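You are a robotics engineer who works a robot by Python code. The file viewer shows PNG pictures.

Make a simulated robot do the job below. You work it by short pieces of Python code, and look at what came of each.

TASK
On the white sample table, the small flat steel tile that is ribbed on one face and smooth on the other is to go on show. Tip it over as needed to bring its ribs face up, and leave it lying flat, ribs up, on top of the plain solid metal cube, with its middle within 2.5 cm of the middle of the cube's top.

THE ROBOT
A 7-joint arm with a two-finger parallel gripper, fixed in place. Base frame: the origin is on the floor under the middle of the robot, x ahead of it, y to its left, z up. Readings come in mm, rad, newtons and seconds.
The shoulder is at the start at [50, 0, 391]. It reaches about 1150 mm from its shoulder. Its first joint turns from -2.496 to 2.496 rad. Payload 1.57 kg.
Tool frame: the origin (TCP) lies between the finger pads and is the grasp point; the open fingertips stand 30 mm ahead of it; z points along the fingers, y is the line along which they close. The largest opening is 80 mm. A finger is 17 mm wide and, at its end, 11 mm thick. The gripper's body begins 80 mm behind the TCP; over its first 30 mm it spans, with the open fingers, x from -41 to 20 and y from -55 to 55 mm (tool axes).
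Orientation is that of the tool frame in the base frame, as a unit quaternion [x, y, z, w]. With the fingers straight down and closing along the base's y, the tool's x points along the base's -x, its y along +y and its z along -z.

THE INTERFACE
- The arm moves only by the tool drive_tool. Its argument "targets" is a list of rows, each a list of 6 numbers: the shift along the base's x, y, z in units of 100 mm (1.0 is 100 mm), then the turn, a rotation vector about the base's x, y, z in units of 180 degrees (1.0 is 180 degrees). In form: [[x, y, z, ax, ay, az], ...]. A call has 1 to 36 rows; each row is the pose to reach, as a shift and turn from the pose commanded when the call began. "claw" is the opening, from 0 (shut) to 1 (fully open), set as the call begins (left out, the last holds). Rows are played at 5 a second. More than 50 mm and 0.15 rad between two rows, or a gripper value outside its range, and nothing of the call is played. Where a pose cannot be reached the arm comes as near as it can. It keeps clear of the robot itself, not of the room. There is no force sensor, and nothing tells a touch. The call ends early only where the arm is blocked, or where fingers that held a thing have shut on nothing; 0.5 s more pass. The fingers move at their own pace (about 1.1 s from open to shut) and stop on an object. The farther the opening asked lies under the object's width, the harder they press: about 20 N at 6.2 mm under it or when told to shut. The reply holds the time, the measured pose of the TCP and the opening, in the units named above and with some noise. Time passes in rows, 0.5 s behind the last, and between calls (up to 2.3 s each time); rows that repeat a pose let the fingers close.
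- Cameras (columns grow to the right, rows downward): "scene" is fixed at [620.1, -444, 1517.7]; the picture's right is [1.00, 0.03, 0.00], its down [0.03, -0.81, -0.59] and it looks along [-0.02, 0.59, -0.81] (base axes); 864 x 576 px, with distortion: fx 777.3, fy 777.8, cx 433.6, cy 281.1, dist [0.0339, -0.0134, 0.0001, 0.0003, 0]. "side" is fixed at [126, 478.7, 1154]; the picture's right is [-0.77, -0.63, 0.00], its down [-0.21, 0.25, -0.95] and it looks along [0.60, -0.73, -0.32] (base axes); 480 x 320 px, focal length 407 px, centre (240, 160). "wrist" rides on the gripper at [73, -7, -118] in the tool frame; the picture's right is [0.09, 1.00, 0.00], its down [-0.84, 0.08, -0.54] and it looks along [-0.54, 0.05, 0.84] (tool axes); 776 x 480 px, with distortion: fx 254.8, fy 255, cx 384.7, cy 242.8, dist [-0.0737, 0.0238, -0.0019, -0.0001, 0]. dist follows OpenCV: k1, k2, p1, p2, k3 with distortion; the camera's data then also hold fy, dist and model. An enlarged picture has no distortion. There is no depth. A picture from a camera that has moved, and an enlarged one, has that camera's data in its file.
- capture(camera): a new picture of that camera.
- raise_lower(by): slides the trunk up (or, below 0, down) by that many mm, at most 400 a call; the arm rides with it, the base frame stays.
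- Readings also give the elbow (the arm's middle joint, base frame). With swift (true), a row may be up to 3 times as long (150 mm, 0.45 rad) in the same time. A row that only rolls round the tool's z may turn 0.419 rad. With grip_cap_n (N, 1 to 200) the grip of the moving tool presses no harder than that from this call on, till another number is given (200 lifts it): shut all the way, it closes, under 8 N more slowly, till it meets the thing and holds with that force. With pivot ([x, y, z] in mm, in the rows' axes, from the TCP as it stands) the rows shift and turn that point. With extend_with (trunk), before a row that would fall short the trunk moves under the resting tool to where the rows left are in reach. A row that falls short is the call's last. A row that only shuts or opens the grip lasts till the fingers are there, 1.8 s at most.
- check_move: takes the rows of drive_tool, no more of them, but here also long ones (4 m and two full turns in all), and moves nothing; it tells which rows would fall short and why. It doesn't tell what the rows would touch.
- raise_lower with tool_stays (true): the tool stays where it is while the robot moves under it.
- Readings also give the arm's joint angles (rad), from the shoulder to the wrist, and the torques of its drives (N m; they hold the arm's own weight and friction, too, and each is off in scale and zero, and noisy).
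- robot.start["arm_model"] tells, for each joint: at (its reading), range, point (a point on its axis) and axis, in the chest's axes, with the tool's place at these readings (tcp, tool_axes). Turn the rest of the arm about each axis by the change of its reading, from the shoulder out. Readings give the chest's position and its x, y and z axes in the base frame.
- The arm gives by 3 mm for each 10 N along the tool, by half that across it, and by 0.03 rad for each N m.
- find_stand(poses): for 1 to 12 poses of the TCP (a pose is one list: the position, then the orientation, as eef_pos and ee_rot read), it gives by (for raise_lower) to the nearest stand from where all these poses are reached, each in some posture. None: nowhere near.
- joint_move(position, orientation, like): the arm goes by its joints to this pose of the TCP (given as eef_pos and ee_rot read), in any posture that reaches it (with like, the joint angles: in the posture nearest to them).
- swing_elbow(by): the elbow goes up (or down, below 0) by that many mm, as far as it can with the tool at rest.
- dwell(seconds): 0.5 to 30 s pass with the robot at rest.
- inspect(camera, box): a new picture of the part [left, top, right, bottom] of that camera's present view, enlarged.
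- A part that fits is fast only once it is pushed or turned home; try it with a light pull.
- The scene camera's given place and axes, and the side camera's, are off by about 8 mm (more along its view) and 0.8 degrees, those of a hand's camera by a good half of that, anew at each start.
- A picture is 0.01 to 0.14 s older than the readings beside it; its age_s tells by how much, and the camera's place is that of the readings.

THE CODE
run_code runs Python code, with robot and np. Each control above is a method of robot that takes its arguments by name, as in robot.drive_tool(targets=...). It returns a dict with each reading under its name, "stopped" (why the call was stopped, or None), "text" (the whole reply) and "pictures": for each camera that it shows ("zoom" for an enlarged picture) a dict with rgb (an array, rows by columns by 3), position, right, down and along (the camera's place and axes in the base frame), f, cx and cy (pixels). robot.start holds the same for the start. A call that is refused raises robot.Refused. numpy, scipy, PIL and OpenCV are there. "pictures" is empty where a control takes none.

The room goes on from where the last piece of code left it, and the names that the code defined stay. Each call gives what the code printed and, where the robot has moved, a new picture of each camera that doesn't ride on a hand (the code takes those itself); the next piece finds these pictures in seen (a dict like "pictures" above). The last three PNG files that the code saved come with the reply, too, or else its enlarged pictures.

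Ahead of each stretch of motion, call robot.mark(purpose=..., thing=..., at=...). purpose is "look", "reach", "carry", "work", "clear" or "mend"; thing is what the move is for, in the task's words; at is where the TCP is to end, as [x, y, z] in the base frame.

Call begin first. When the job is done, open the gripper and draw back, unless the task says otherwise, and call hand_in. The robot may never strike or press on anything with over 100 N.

Request:
begin()

```text
The code runs in /workdir/runs/start0.
clock: 0.0
eef_pos: [395.9, -26.7, 736.9]
ee_rot: [-0.001, 1.0, 0.0, 0.0]
gripper_width: 79.8
joint angles: [-0.03, -0.019, 0.058, 0.342, -0.12, 0.609, 0.005]
joint torques: [0.1, -9.34, -2.02, -4.15, 0.06, -0.08, -0.08]
elbow: [155.4, -28.2, 1001.1]
trunk travel left (down, up): [-111.0, 99.0]
chest position: [0.8, 0.1, 476.3]
chest axes: [[1.0, 0.0, -0.0004], [0.0, 1.0, -0.0008], [0.0004, 0.0008, 1.0]]
at 0 s; pictures: scene, side
```

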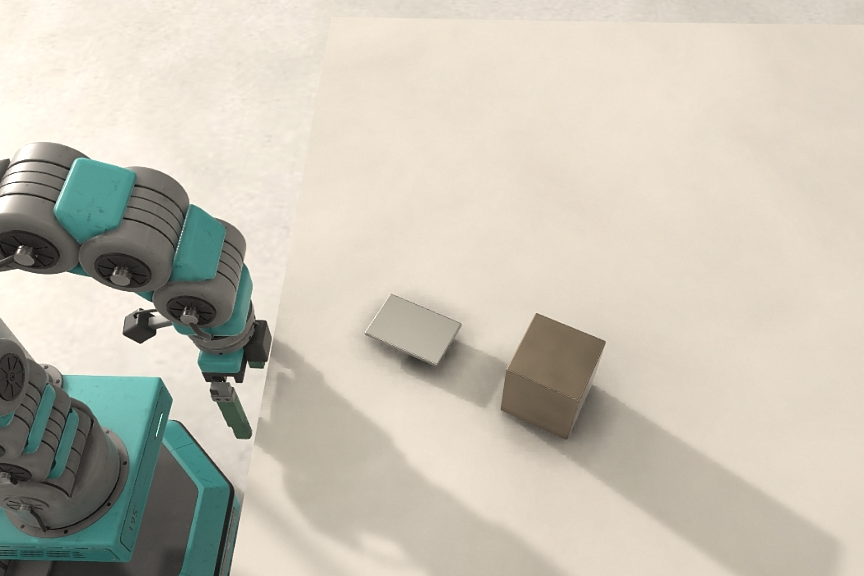

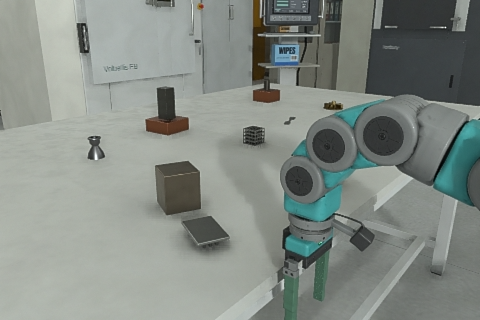

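```python
import json
from PIL import Image
print({k:v for k,v in robot.start.items() if k not in('pictures','text')})
for k,p in robot.start['pictures'].items():
    print(k,{a:b for a,b in p.items() if a!='rgb'})
z1=robot.inspect(camera='scene',box=[345,275,489,385])
z2=robot.inspect(camera='side',box=[168,203,248,258])
z3=robot.capture(camera='wrist')
for n,z in (('z1',z1),('z2',z2),('z3',z3)):
    for k,p in z['pictures'].items():
        print(k,p['rgb'].shape,{a:b for a,b in p.items() if a!='rgb'})
        Image.fromarray(p['rgb']).save(n+'.png')
```

```text
{'stopped': None, 'clock': 0.0, 'eef_pos': [395.9, -26.7, 736.9], 'ee_rot': [-0.001, 1.0, 0.0, 0.0], 'gripper_width': 79.8, 'joint angles': [-0.03, -0.019, 0.058, 0.342, -0.12, 0.609, 0.005], 'joint torques': [0.1, -9.34, -2.02, -4.15, 0.06, -0.08, -0.08], 'elbow': [155.4, -28.2, 1001.1], 'trunk travel left (down, up)': [-111.0, 99.0], 'chest position': [0.8, 0.1, 476.3], 'chest axes': [[1.0, 0.0, -0.0004], [0.0, 1.0, -0.0008], [0.0004, 0.0008, 1.0]], 'arm_model': {'at': [-0.03002, -0.01955, 0.05829, 0.34261, -0.12025, 0.60947, 0.00471], 'range': [[-2.46091, 2.46091], [-0.41888, 0.64577], [-0.62832, 0.62832], [-0.29671, 0.64577], [-2.86234, 2.86234], [-0.68068, 0.68068], [-3.00197, 3.00197]], 'point': [[49.8, -0.3, -84.7], [45.5, -0.6, 144.2], [37.2, -5.2, 287.7], [155.4, -28.9, 526.2], [225.0, -28.5, 544.5], [394.9, -27.4, 476.9], [394.9, -27.3, 416.9]], 'axis': [[0.0004, 0.0008, -1.0], [-0.0899, 2.9987, 0.0024], [1.9956, 0.0598, 0.118], [-0.1465, 3.9699, 0.4673], [0.9668, 0.0056, 0.2554], [-0.0181, 2.9999, 0.0027], [0.0006, 0.0009, -1.0]], 'slides': [False, False, False, False, False, False, False], 'tcp': [395.0, -27.2, 261.9], 'tool_axes': [[-1.0, -0.0013, -0.0006], [-0.0013, 1.0, 0.0009], [0.0006, 0.0009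, -1.0]]}}
scene {'position': array([ 620.1, -444. , 1517.7]), 'right': array([0.9994, 0.0338, 0.    ]), 'down': array([ 0.0273, -0.8064, -0.5907]), 'along': array([-0.02  ,  0.5904, -0.8069]), 'f': 777.3, 'cx': 433.6, 'cy': 281.1, 'fy': 777.8, 'dist': array([ 0.0339, -0.0134,  0.0001,  0.0003,  0.    ]), 'model': 'radial', 'age_s': 0.039}
wrist {'position': array([322. , -31.4, 856. ]), 'right': array([-9.260e-02,  9.957e-01, -9.000e-04]), 'down': array([0.837 , 0.0783, 0.5416]), 'along': array([ 0.5393,  0.0494, -0.8407]), 'f': 254.8, 'cx': 384.7, 'cy': 242.8, 'fy': 255.0, 'dist': array([-0.0737,  0.0238, -0.0019, -0.0001,  0.    ]), 'model': 'radial', 'age_s': 0.04}
side {'position': array([ 126. ,  478.7, 1154. ]), 'right': array([-0.7732, -0.6342,  0.    ]), 'down': array([-0.2053,  0.2503, -0.9461]), 'along': array([ 0.6   , -0.7315, -0.3238]), 'f': 407.2, 'cx': 240.0, 'cy': 160.0, 'age_s': 0.038}
zoom (576, 864, 3) {'position': array([ 620.1, -444. , 1517.7]), 'right': array([0.9994, 0.0338, 0.    ]), 'down': array([ 0.0273, -0.8064, -0.5907]), 'along': array([-0.02  ,  0.5904, -0.8069]), 'f': 4072.9, 'cx': 518.9, 'cy': 32.0, 'age_s': 0.039}
zoom (320, 480, 3) {'position': array([ 126. ,  478.7, 1154. ]), 'right': array([-0.7732, -0.6342,  0.    ]), 'down': array([-0.2053,  0.2503, -0.9461]), 'along': array([ 0.6   , -0.7315, -0.3238]), 'f': 2369.4, 'cx': 426.2, 'cy': -250.2, 'age_s': 0.038}
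wrist (480, 776, 3) {'position': array([322. , -31.4, 856. ]), 'right': array([-9.260e-02,  9.957e-01, -9.000e-04]), 'down': array([0.837 , 0.0783, 0.5416]), 'along': array([ 0.5393,  0.0494, -0.8407]), 'f': 254.8, 'cx': 384.7, 'cy': 242.8, 'fy': 255.0, 'dist': array([-0.0737,  0.0238, -0.0019, -0.0001,  0.    ]), 'model': 'radial', 'age_s': 0.04}
at 0 s; pictures: z1.png, z2.png, z3.png
```

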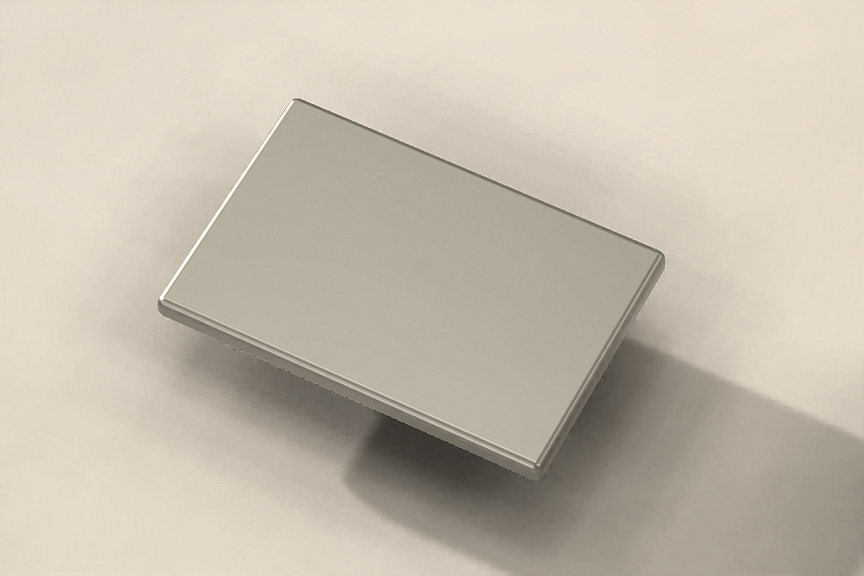

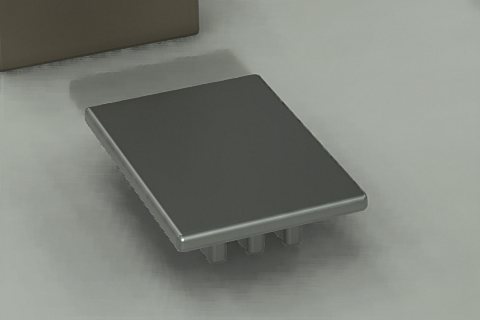

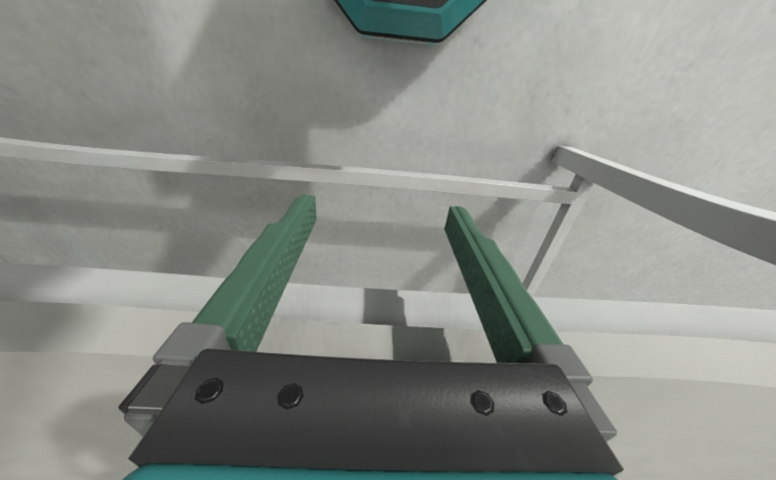

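```python
import cv2
def ray(p,uv):
    u,v=uv
    fy=p.get('fy',p['f'])
    if 'dist' in p and p['dist'] is not None:
        K=np.array([[p['f'],0,p['cx']],[0,fy,p['cy']],[0,0,1.]])
        x,y=cv2.undistortPoints(np.array([[[u,v]]],float),K,np.array(p['dist'],float))[0,0]
    else:
        x,y=(u-p['cx'])/p['f'],(v-p['cy'])/fy
    d=x*np.array(p['right'])+y*np.array(p['down'])+np.array(p['along'])
    return np.array(p['position'],float),d/np.linalg.norm(d)
def tri(*rs):
    A=np.zeros((3,3));b=np.zeros(3)
    for o,d in rs:
        M=np.eye(3)-np.outer(d,d);A+=M;b+=M@o
    x=np.linalg.solve(A,b)
    return x,[np.linalg.norm(np.cross(x-o,d)) for o,d in rs]
def onz(p,uv,z):
    o,d=ray(p,uv);return o+d*(z-o[2])/d[2]
def proj(p,X):
    X=np.atleast_2d(X)-p['position']
    c=np.stack([X@p['right'],X@p['down'],X@p['along']],1)
    fy=p.get('fy',p['f'])
    K=np.array([[p['f'],0,p['cx']],[0,fy,p['cy']],[0,0,1.]])
    return cv2.projectPoints(c,np.zeros(3),np.zeros(3),K,np.array(p.get('dist',np.zeros(5)),float))[0][:,0]
P1=z1['pictures']['zoom'];P2=z2['pictures']['zoom']
T=[]
for a,b in zip([(296,99),(664,254),(539,469),(160,302)],[(182,240),(87,108),(257,75),(366,196)]):
    x,e=tri(ray(P1,a),ray(P2,b));T.append(x);print(x.round(1),np.round(e,1))
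T=np.array(T)
print([np.linalg.norm(T[i]-T[(i+1)%4]).round(1) for i in range(4)])
c1=robot.inspect(camera='scene',box=[450,305,660,445])['pictures']['zoom']
c2=robot.inspect(camera='side',box=[132,155,228,219])['pictures']['zoom']
c3=robot.inspect(camera='side',box=[60,60,360,260])['pictures']['zoom']
for n,p in (('c1',c1),('c2',c2),('c3',c3)):
    im=Image.fromarray(p['rgb'])
    if n!='c1': im=im.resize((960,640),Image.LANCZOS)
    im.save(n+'.png')
```

```text
[556.2  61.7 801.6] [1.7 1.7]
[636.   24.3 802.2] [1.7 1.7]
[611.4 -28.  801.5] [1.6 1.6]
[531.7   9.2 801.7] [1.9 1.9]
[np.float64(88.1), np.float64(57.8), np.float64(87.9), np.float64(58.0)]
at 0 s; pictures: c1.png, c2.png, c3.png
```

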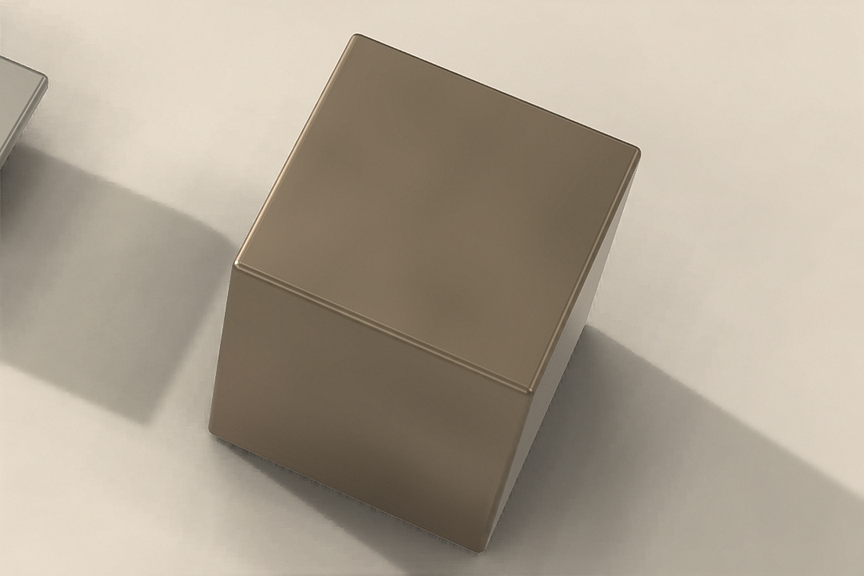

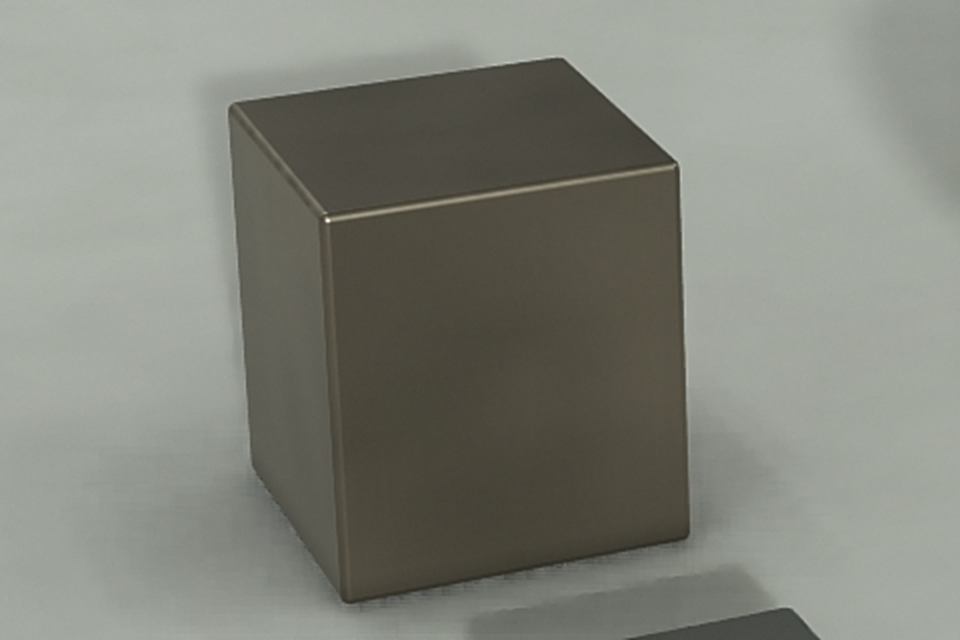

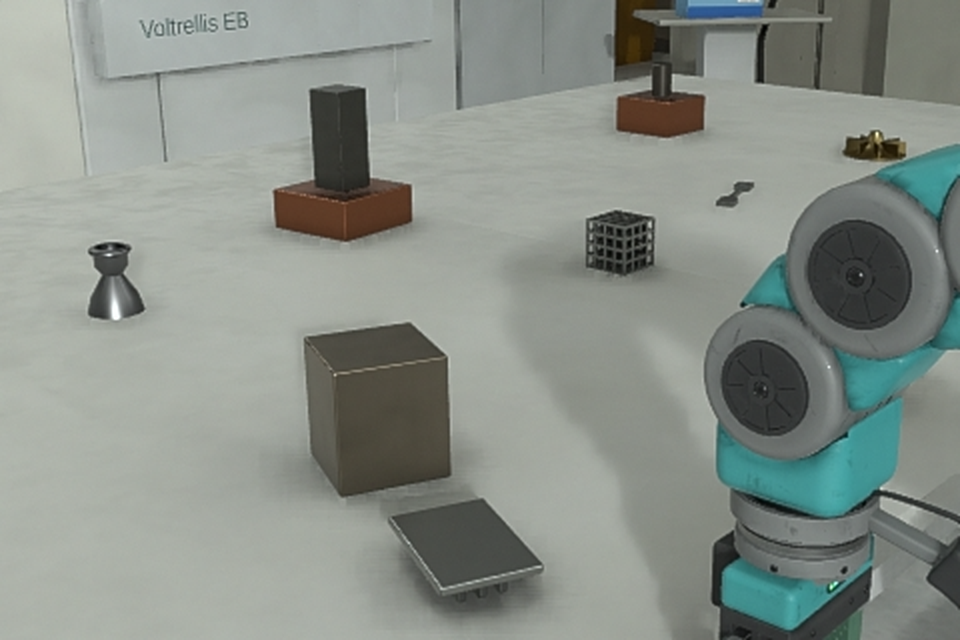

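```python
C=[]
for a,b in zip([(355,34),(640,149),(531,391),(235,264)],[(327,218),(230,105),(562,58),(678,165)]):
    x,e=tri(ray(c1,a),ray(c2,(b[0]/2,b[1]/2)));C.append(x);print(x.round(1),np.round(e,1))
C=np.array(C);print([np.linalg.norm(C[i]-C[(i+1)%4]).round(1) for i in range(4)],C.mean(0))
print('bottom',tri(ray(c1,(209,433)),ray(c2,(689/2,537/2))))
for z in (765,770,775,780):
    print(z,onz(c2,(345/2,603/2),z).round(1),onz(c2,(252/2,467/2),z).round(1),onz(c1,(483,553),z).round(1))
z4=robot.inspect(camera='side',box=[178,210,238,250])['pictures']['zoom']
Image.fromarray(z4['rgb']).resize((1440,960),Image.LANCZOS).point(lambda v:min(255,int(255*(v/170)**0.8))).save('z4.png')
Image.fromarray(P2['rgb']).resize((1440,960),Image.LANCZOS).point(lambda v:min(255,int(255*(v/170)**0.8))).save('z2.png')
print({a:b for a,b in z4.items() if a!='rgb'})
```

```text
[709.4  -2.1 865. ] [1. 1.]
[776.1 -32.9 864.8] [1. 1.]
[744.9 -98.8 864.7] [0.7 0.7]
[678.5 -67.7 864.5] [0.8 0.8]
[np.float64(73.4), np.float64(72.9), np.float64(73.3), np.float64(72.5)] [727.19961549 -50.36777123 864.75858188]
bottom (array([678.83528514, -68.55154206, 780.83254912]), [np.float64(1.5987174793658465), np.float64(1.5987174793659427)])
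765 [738.1 -22.8 765. ] [806.7 -54.8 765. ] [747.6 -93.  765. ]
770 [730.2 -16.3 770. ] [798.  -47.9 770. ] [746.8 -95.3 770. ]
775 [722.4  -9.9 775. ] [789.2 -41.1 775. ] [745.9 -97.6 775. ]
780 [714.5  -3.4 780. ] [780.5 -34.2 780. ] [ 745.1 -100.   780. ]
{'position': array([ 126. ,  478.7, 1154. ]), 'right': array([-0.7732, -0.6342,  0.    ]), 'down': array([-0.2053,  0.2503, -0.9461]), 'along': array([ 0.6   , -0.7315, -0.3238]), 'f': 3257.9, 'cx': 496.0, 'cy': -400.0, 'age_s': 0.038}
at 0 s; pictures: z4.png, z2.png
```

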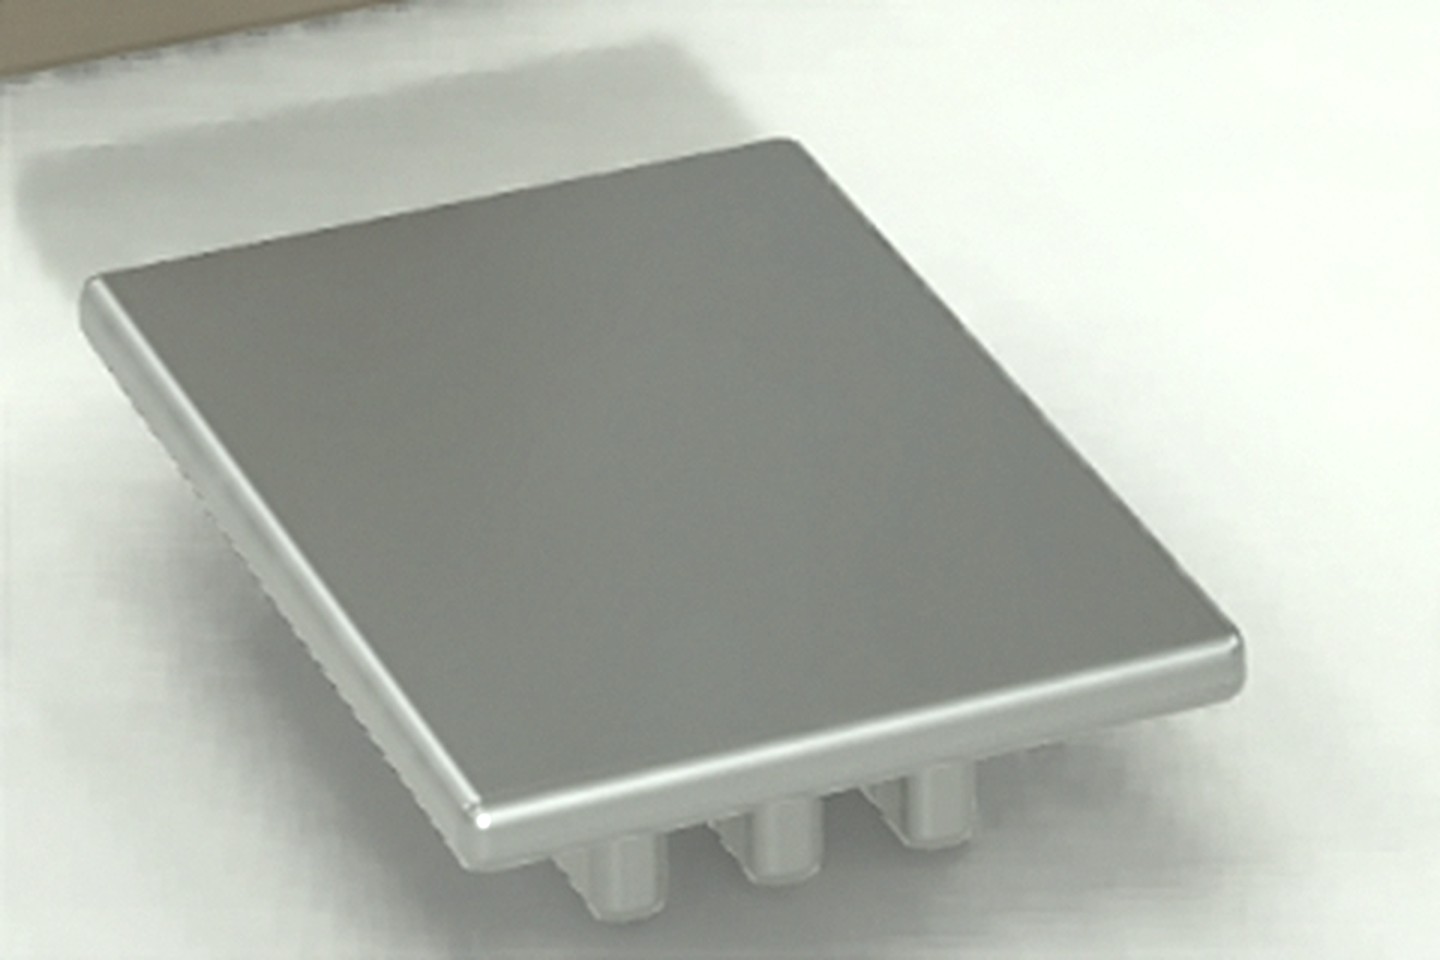

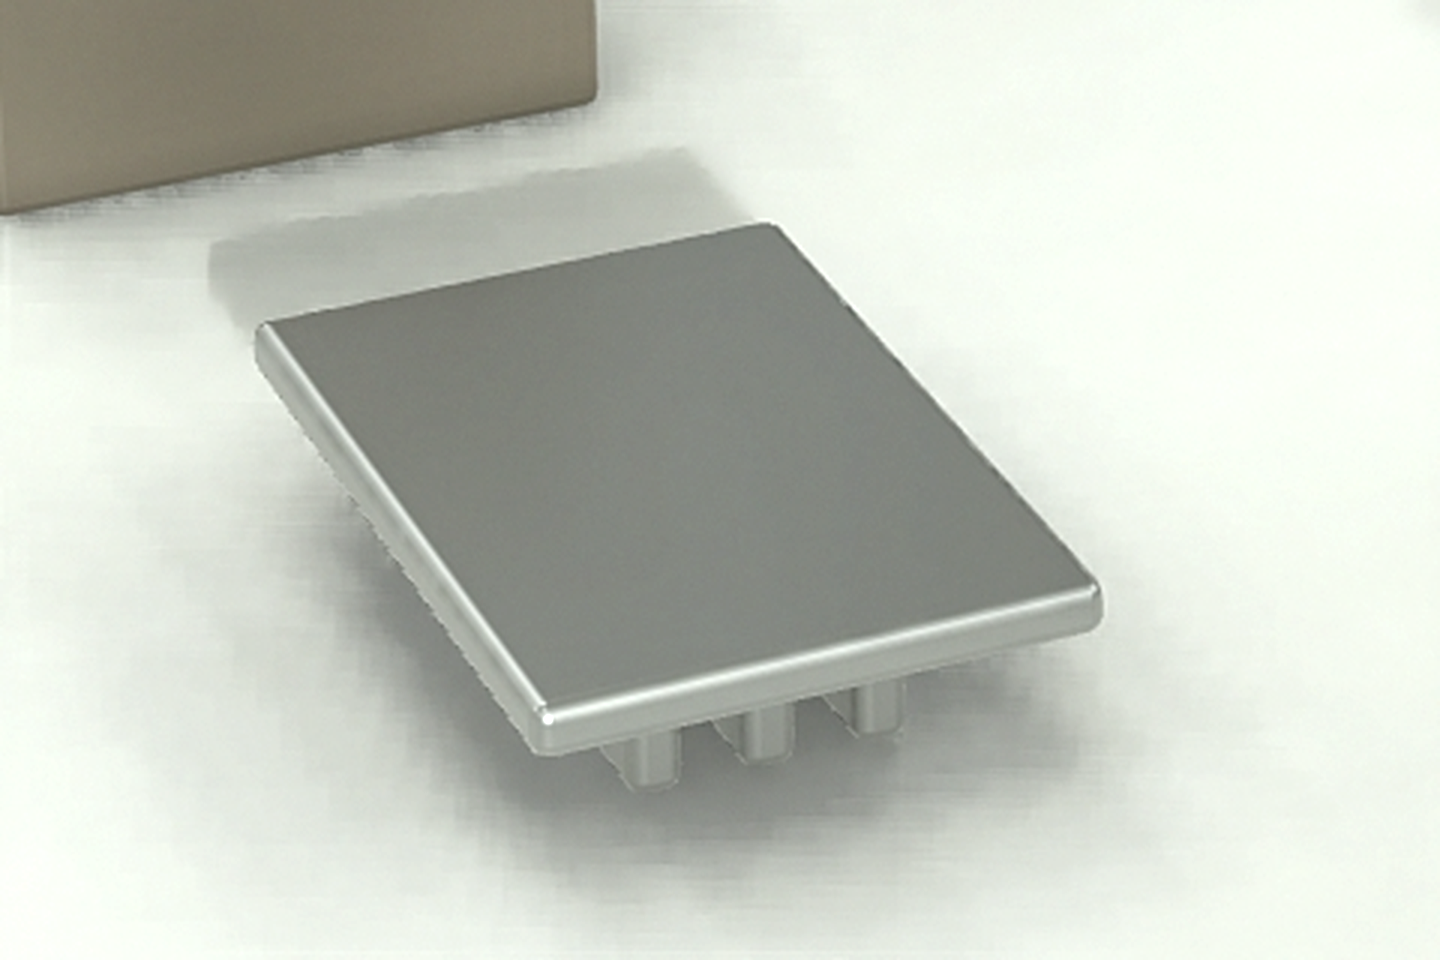

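```python
from scipy.spatial.transform import Rotation as Rot, Slerp
tc=T.mean(0);u=(T[1]+T[2]-T[0]-T[3]);u[2]=0;u/=np.linalg.norm(u);v=np.cross([0,0,1],u)
print(tc,np.degrees(np.arctan2(u[1],u[0])))
for z in (780,782,784,786):
    print(z,[ (np.array([u,v])@(onz(z4,(a/3,b/3),z)-tc)).round(1) for a,b in [(630,918),(785,882),(940,846)]])
S0=robot.start['pictures']['scene'];D0=robot.start['pictures']['side']
print('edge',onz(S0,(330,18),782),onz(S0,(272,340),782),onz(S0,(232,570),782))
g1=robot.inspect(camera='scene',box=[80,290,320,450])['pictures']['zoom']
g2=robot.inspect(camera='side',box=[240,200,420,320])['pictures']['zoom']
def Rof(r): return Rot.from_quat(r['ee_rot']).as_matrix()
def fingerpts(r):
    R=Rof(r);p=np.array(r['eef_pos']);w=r['gripper_width']/2
    return np.array([p+R@[x,s*(w+t),30] for s in(-1,1) for x in(-8.5,8.5) for t in(0,11)])
def show(p,name,pts=None,sc=1,gam=1):
    im=cv2.resize(p['rgb'],None,fx=sc,fy=sc,interpolation=cv2.INTER_CUBIC)
    if gam!=1: im=(255*(im/255.)**gam).astype(np.uint8)
    if pts is not None:
        for q in proj(p,pts):
            if np.all(np.abs(q)<5000): cv2.circle(im,(int(round(q[0]*sc)),int(round(q[1]*sc))),2,(255,0,0),-1)
    Image.fromarray(im).save(name)
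r0=robot.start
pts=np.vstack([fingerpts(r0),r0['pictures']['wrist']['position']])
show(g1,'g1.png',pts,1.5);show(g2,'g2.png',pts,3,0.7)
```

```text
[583.81135437  16.80704656 801.74783079] -25.105864348522324
780 [array([-24.8,  13. ]), array([-25.,   1.]), array([-25.2, -11.1])]
782 [array([-27.9,  14.1]), array([-28.1,   2.2]), array([-28.4,  -9.8])]
784 [array([-31.1,  15.3]), array([-31.3,   3.4]), array([-31.5,  -8.6])]
786 [array([-34.2,  16.4]), array([-34.4,   4.6]), array([-34.6,  -7.3])]
edge [424.16177439 593.90087881 782.        ] [425.35784732   7.33538319 782.        ] [ 428.03019897 -240.11742954  782.        ]
at 0 s; pictures: g1.png, g2.png
```

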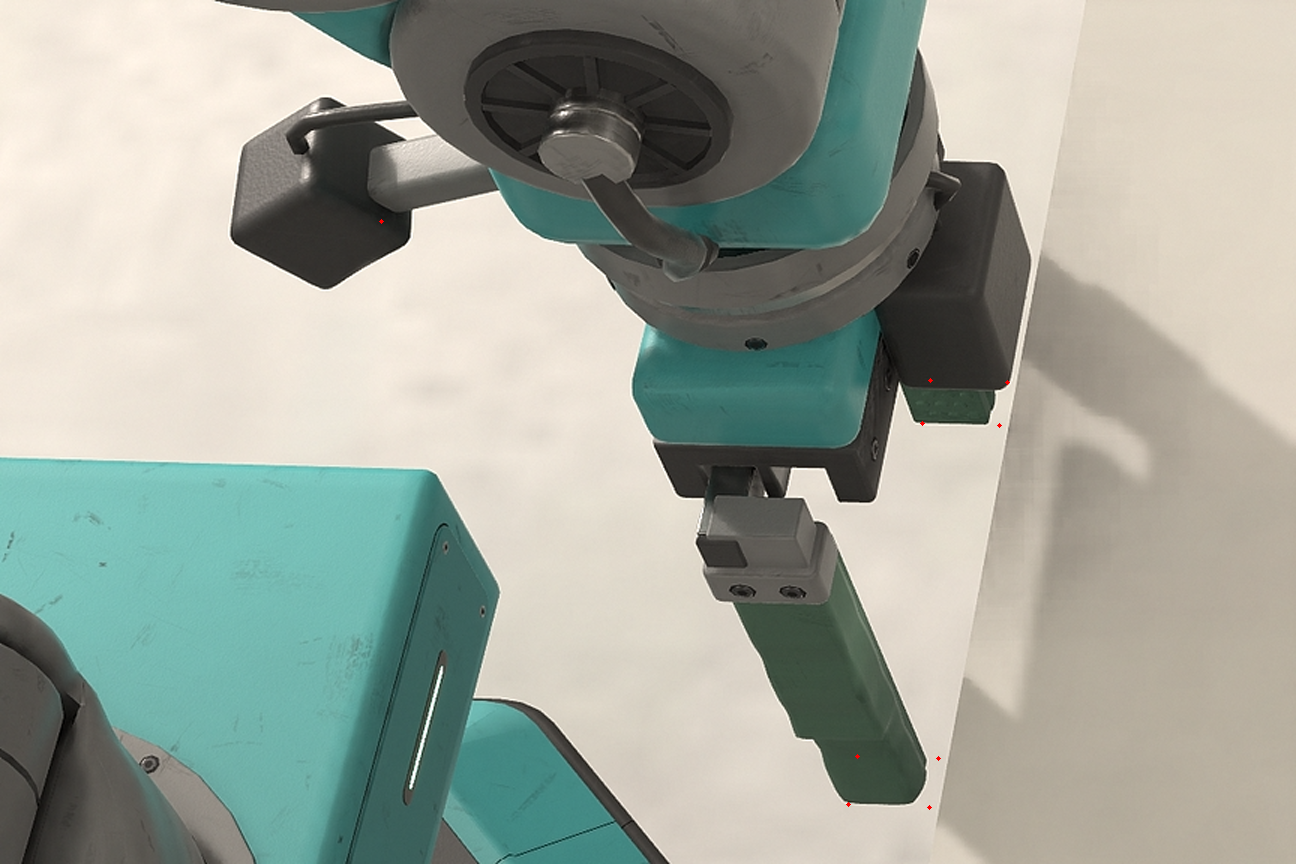

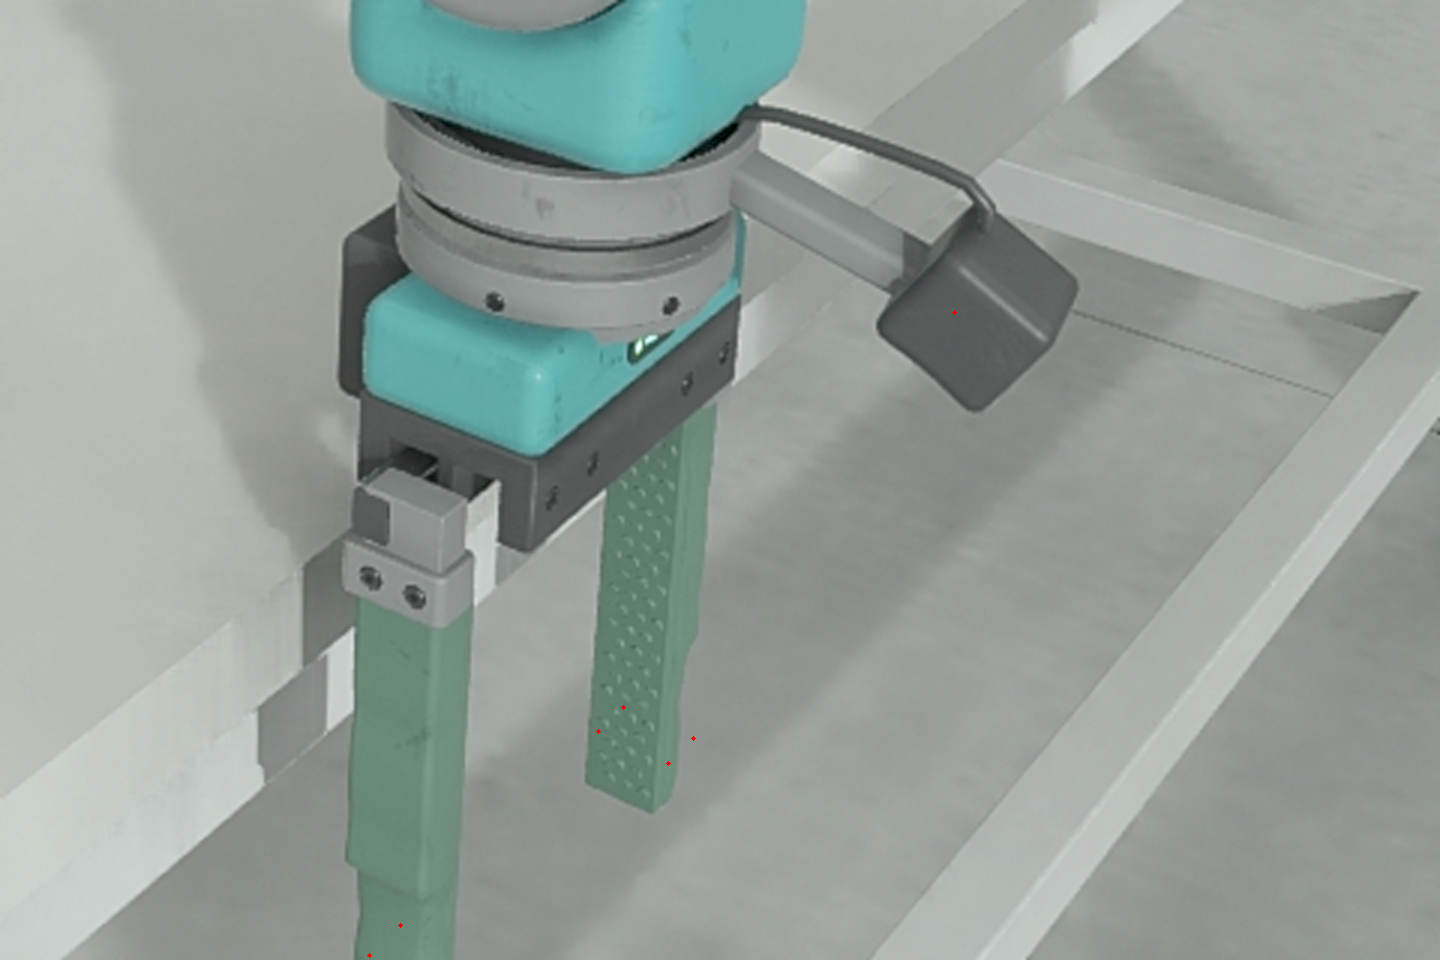

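```python
from scipy.optimize import least_squares
def corr(p,x):
    q=dict(p);R=Rot.from_rotvec(x[3:6]).as_matrix()
    q['position']=p['position']+x[:3]
    for k in('right','down','along'):q[k]=R@p[k]
    return q
def tool2base(r,pt): return np.array(r['eef_pos'])+np.atleast_2d(pt)@Rof(r).T
def rect(cx,cy,z,yaw,a,b):
    u=np.array([np.cos(yaw),np.sin(yaw),0]);v=np.array([-u[1],u[0],0]);c=np.array([cx,cy,z])
    return np.array([c-a/2*u+b/2*v,c+a/2*u+b/2*v,c+a/2*u-b/2*v,c-a/2*u-b/2*v])
# known-point observations: (camera index, picture, uv, base point)
KO=[(1,g2,(586/3,782/3),tool2base(r0,[-8.5,-39.9,30])),(1,g2,(653/3,814/3),tool2base(r0,[8.5,-39.9,30])),
    (0,g1,(913/1.5,422/1.5),tool2base(r0,[8.5,39.9,30])),(0,g1,(990/1.5,424/1.5),tool2base(r0,[-8.5,39.9,30])),
    (0,g1,(840/1.5,803/1.5),tool2base(r0,[8.5,-50.9,30])),(0,g1,(920/1.5,805/1.5),tool2base(r0,[-8.5,-50.9,30]))]
def rerr(p,uv,X):
    X=np.atleast_2d(X);d=(X-p['position'])@p['along']
    return ((proj(p,X)-np.atleast_2d(uv))*d[:,None]/p['f']).ravel()
def res(x):
    cs=[x[:6],x[6:12]];o=[]
    for c in cs:o+=[c[:3]/6,c[3:]/0.009]
    Tt=rect(*x[12:18]);Ct=rect(*x[18:23],x[22]);Cb=rect(x[18],x[19],x[23],x[21],x[22],x[22])
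    o+=[rerr(corr(P1,cs[0]),[(296,99),(664,254),(539,469),(160,302)],Tt)/.4,
        rerr(corr(P2,cs[1]),[(182,240),(87,108),(257,75),(366,196)],Tt)/.4,
        rerr(corr(c1,cs[0]),[(355,34),(640,149),(531,391),(235,264)],Ct)/.4,
        rerr(corr(c2,cs[1]),np.array([(327,218),(230,105),(562,58),(678,165)])/2,Ct)/.4,
        rerr(corr(c1,cs[0]),[(483,552),(209,433)],Cb[2:])/.6,
        rerr(corr(c2,cs[1]),np.array([(345,602),(252,467),(689,537)])/2,Cb[[0,1,3]])/.6]
    for i,p,uv,X in KO:o.append(rerr(corr(p,cs[i]),uv,X)/.8)
    return np.concatenate(o)
x0=np.r_[np.zeros(12),584,17,802,-.44,88,58,727,-50,865,-.44,73,782]
s=least_squares(res,x0,x_scale='jac');X=s.x
sd=np.sqrt(np.diag(np.linalg.inv(s.jac.T@s.jac)))
np.set_printoptions(suppress=True,precision=3,linewidth=150)
print(s.cost);print(X[:12]);print(X[12:]);print(sd[12:])
def ori(yaw,th,roll=0):
    y,t=np.radians([yaw,th]);u=np.array([np.cos(y),np.sin(y),0]);k=np.array([0,0,1.])
    z=np.cos(t)*u-np.sin(t)*k;x=-np.sin(t)*u-np.cos(t)*k
    return Rot.from_matrix(np.c_[x,np.cross(z,x),z])*Rot.from_rotvec([0,0,np.radians(roll)])
for nm,p,R in [('pick',[541,32,820],ori(-25,33)),('place',[668,-76,876],ori(20,5,180)),('place2',[665,-25,876],ori(-25,5,180))]:
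    print(nm,robot.find_stand(poses=[list(p)+list(R.as_quat())])['text'])
cur_p=np.array(r0['eef_pos']);cur_R=Rot.from_quat(r0['ee_rot'])
def rows(poses,p0=None,R0=None):
    p0=cur_p if p0 is None else p0;R0=cur_R if R0 is None else R0
    return [list(map(float,np.r_[(np.array(p)-p0)/100,(R*R0.inv()).as_rotvec()/np.pi])) for p,R in poses]
pre=[([396,-27,840],ori(0,90)),([500,50,850],ori(-25,33)),([541,32,820],ori(-25,33))]
print(robot.check_move(targets=rows(pre)))
```

```text
7.119652770295957
[ 2.922 -5.411 -1.     0.005  0.001 -0.001  3.279 -7.444  1.7   -0.008  0.003  0.001]
[585.428  10.595 808.47   -0.439  87.57   57.61  728.263 -56.443 870.935  -0.436  72.736 788.101]
[1.028 1.111 0.845 0.006 0.561 0.408 1.627 1.729 1.197 0.006 0.4   1.118]
pick by: 0.0
place by: 0.0
place2 by: 0.0
{'stopped': None, 'text': 'would fall short: row 1, 2 (row 1: joint 6 at its end (1 is at the shoulder); short by 46.0 mm and 0.0 rad; another posture of the arm reaches the last pose; with extend_with the robot looks for a place from which the rows are in reach)', 'would fall short': 'row 1, 2 (row 1: joint 6 at its end (1 is at the shoulder); short by 46.0 mm and 0.0 rad; another posture of the arm reaches the last pose; with extend_with the robot looks for a place from which the rows are in reach)', 'pictures': {}}
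at 0 s; pictures: scene, side
```

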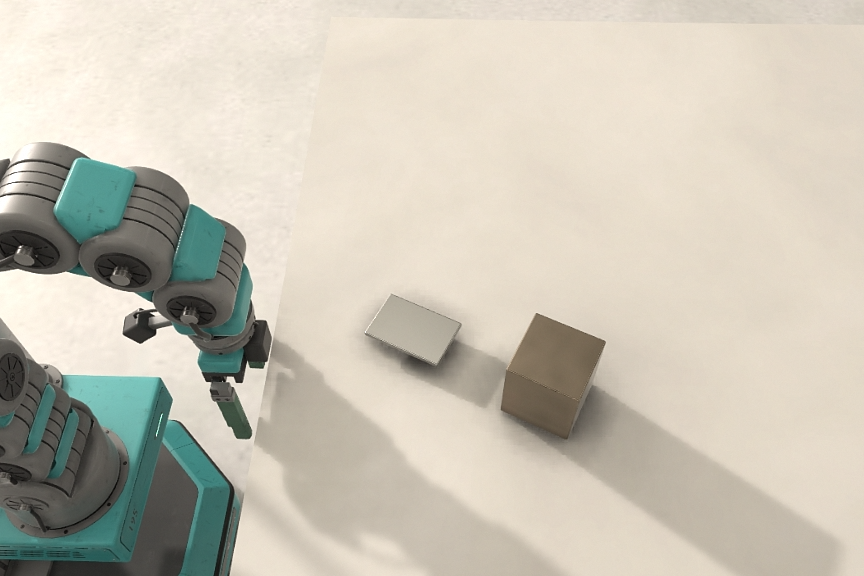

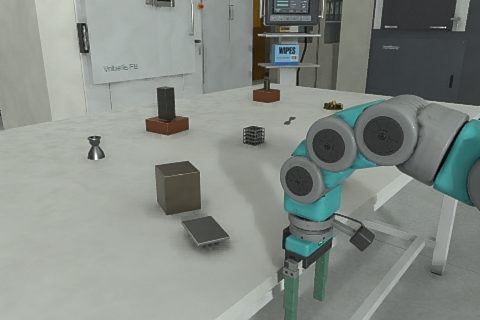

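```python
def pose_at(pt,R,tp=(0,0,30)): return (np.array(pt,float)-R.apply(tp),R)
def chk(poses):
    r=robot.check_move(targets=rows(poses));return r['text']
tc=np.array([X[12],X[13],X[14]]);ty=np.degrees(X[15]);u=np.array([np.cos(X[15]),np.sin(X[15]),0]);v=np.cross([0,0,1],u)
tip=tc-u*20+[0,0,-7]
app=[pose_at([393,-25,745],ori(-3,82)),pose_at([392,-20,785],ori(-6,73)),pose_at([398,-12,825],ori(-10,63)),pose_at([430,5,855],ori(-16,50)),pose_at([480,35,855],ori(-22,38)),pose_at(tip-u*40+[0,0,26],ori(ty,33)),pose_at(tip,ori(ty,33))]
print(chk(app))
for sg in(1,-1):
  for yw in (20,-25):
    cc=np.array([728,-56,874.]);uu=np.array([np.cos(np.radians(yw)),np.sin(np.radians(yw)),0])
    e=cc-uu*30
    car=[pose_at(tip+[0,0,50],ori(ty,33))]
    for f in np.linspace(0,1,9)[1:]:
        car.append(pose_at((tip+[0,0,80])*(1-f)+f*(e+[0,0,70]),ori(ty+(yw-ty)*f,33-28*f,sg*180*f)))
    car.append(pose_at(e,ori(yw,5,180)))
    car.append(pose_at(e-uu*70+[0,0,30],ori(yw,5,180)))
    print(sg,yw,chk(app+car))
```

```text
every row is in reach
1 20 every row is in reach
1 -25 would fall short: row 15, 18 (row 15: joint 6 at its end (1 is at the shoulder); short by 14.0 mm and 4.171 rad; another posture of the arm reaches the last pose; with extend_with the robot looks for a place from which the rows are in reach)
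-1 20 would fall short: row 16, 17, 18 (row 16: joint 6 at its end (1 is at the shoulder); short by 16.0 mm and 4.119 rad; another posture of the arm reaches the last pose; with extend_with the robot looks for a place from which the rows are in reach)
-1 -25 every row is in reach
at 0 s; pictures: scene, side
```

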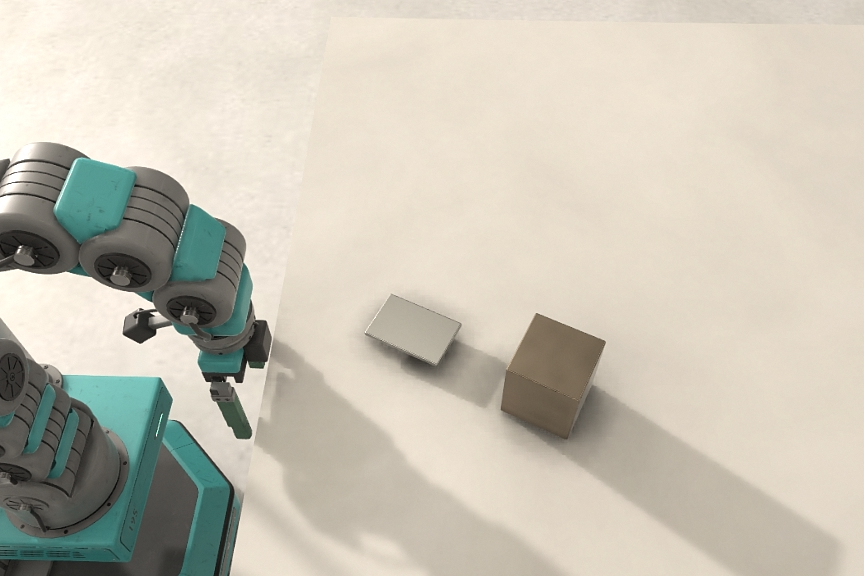

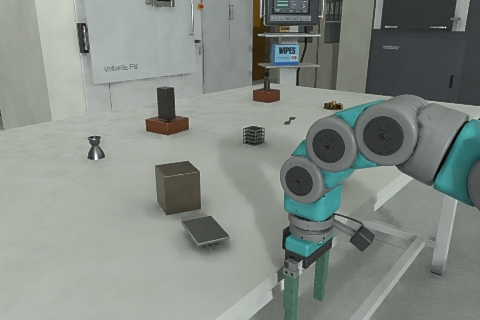

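```python
from scipy.interpolate import PchipInterpolator
def hull_pts(w=80):
    P=[[x,s*(w/2+t),z] for s in(-1,1) for x in(-8.5,8.5) for t in(0,13) for z in(30,0,-30,-60)]
    P+=[[x,y,z] for x in(-41,20) for y in(-55,0,55) for z in(-80,-125)]
    P+=[[x,y,z] for x,z in((84,-110),(99,-133),(77,-147)) for y in(-22,8)]
    return np.array(P,float)
def table_clear(p,R,zt=789,xe=425):
    Q=p+R.apply(hull_pts());dx=np.maximum(xe-Q[:,0],0);dz=np.maximum(Q[:,2]-zt,0)
    return np.hypot(dx,dz).min()
def path(keys,n,tp=(0,0,30),ease=0.5):
    # keys: rows of x,y,z,yaw,elev,roll of tool point tp
    K=np.array(keys,float)
    ps=[pose_at(k[:3],ori(*k[3:]),tp) for k in K]
    d=[max(np.linalg.norm(b[0]-a[0])/35,(b[1]*a[1].inv()).magnitude()/.13) for a,b in zip(ps,ps[1:])]
    s=np.r_[0,np.cumsum(d)];f=PchipInterpolator(s/s[-1],K)
    t=np.linspace(0,1,n+1)[1:];t=t-ease*np.sin(2*np.pi*t)/(2*np.pi)
    return [pose_at(k[:3],ori(*k[3:]),tp) for k in f(t)]
def steps(ps):
    q=[(cur_p,cur_R)]+ps
    return max(np.linalg.norm(b[0]-a[0]) for a,b in zip(q,q[1:])),max((b[1]*a[1].inv()).magnitude() for a,b in zip(q,q[1:]))
def go(ps,**kw):
    global cur_p,cur_R,last
    last=robot.drive_tool(targets=rows(ps),**kw)
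    cur_p,cur_R=np.array(ps[-1][0]),ps[-1][1]
    print(last['text']);print('err',np.array(last['eef_pos'])-cur_p,(Rot.from_quat(last['ee_rot'])*cur_R.inv()).as_rotvec())
    return last
pre_tip=tip-u*36+[0,0,22]
keys=[[395.9,-26.7,706.9,0,90,0],[392,-25,745,-3,82,0],[390,-20,785,-6,73,0],[398,-12,825,-10,63,0],[430,8,850,-16,50,0],[485,34,850,-23,37,0],[*pre_tip,ty,33,0]]
ps=path(keys,14,ease=.4)
print(steps(ps),[round(table_clear(*q)) for q in ps]);t=chk(ps);print(t)
if t.startswith('every') and steps(ps)[1]<.149 and min(table_clear(*q) for q in ps)>15:
    robot.mark(purpose='reach',thing='small flat steel tile',at=ps[-1][0].round().tolist())
    r1=go(ps,claw=1)
    w1=robot.capture(camera='wrist')['pictures']['wrist']
    a1=robot.inspect(camera='scene',box=[300,240,480,360])['pictures']['zoom']
    b1=robot.inspect(camera='side',box=[175,195,271,259])['pictures']['zoom']
    pts=np.vstack([fingerpts(r1),rect(*X[12:18])])
    show(w1,'w1.png',np.vstack([pts,rect(*X[18:23],X[22])]),2);show(corr(a1,X[:6]),'a1.png',pts,1.5);show(corr(b1,X[6:12]),'b1.png',pts,3,.7)
```

```text
(np.float64(25.774861462404782), 0.12398431450708022) [21, 22, 22, 22, 23, 39, 48, 55, 55, 54, 54, 47, 37, 27]
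every row is in reach
clock: 4.9
eef_pos: [510.7, 45.4, 841.0]
ee_rot: [0.191, 0.858, -0.104, 0.466]
gripper_width: 79.8
joint angles: [-0.374, -0.073, -0.127, 0.429, -0.531, 0.328, 0.993]
joint torques: [0.5, -8.74, -0.31, -4.15, -1.71, -0.35, -0.12]
elbow: [84.2, 77.4, 985.8]
joints allow a turn about the tool's z of: [0.0, -4.363]
trunk travel left (down, up): [-111.0, 99.0]
chest position: [0.6, 0.4, 476.0]
chest axes: [[1.0, 0.0, -0.0001], [0.0, 1.0, -0.0014], [0.0001, 0.0014, 1.0]]
err [-1.259  0.319  1.191] [-0.001 -0.     0.001]
at 5 s; pictures: scene, side, w1.png, a1.png, b1.png
```

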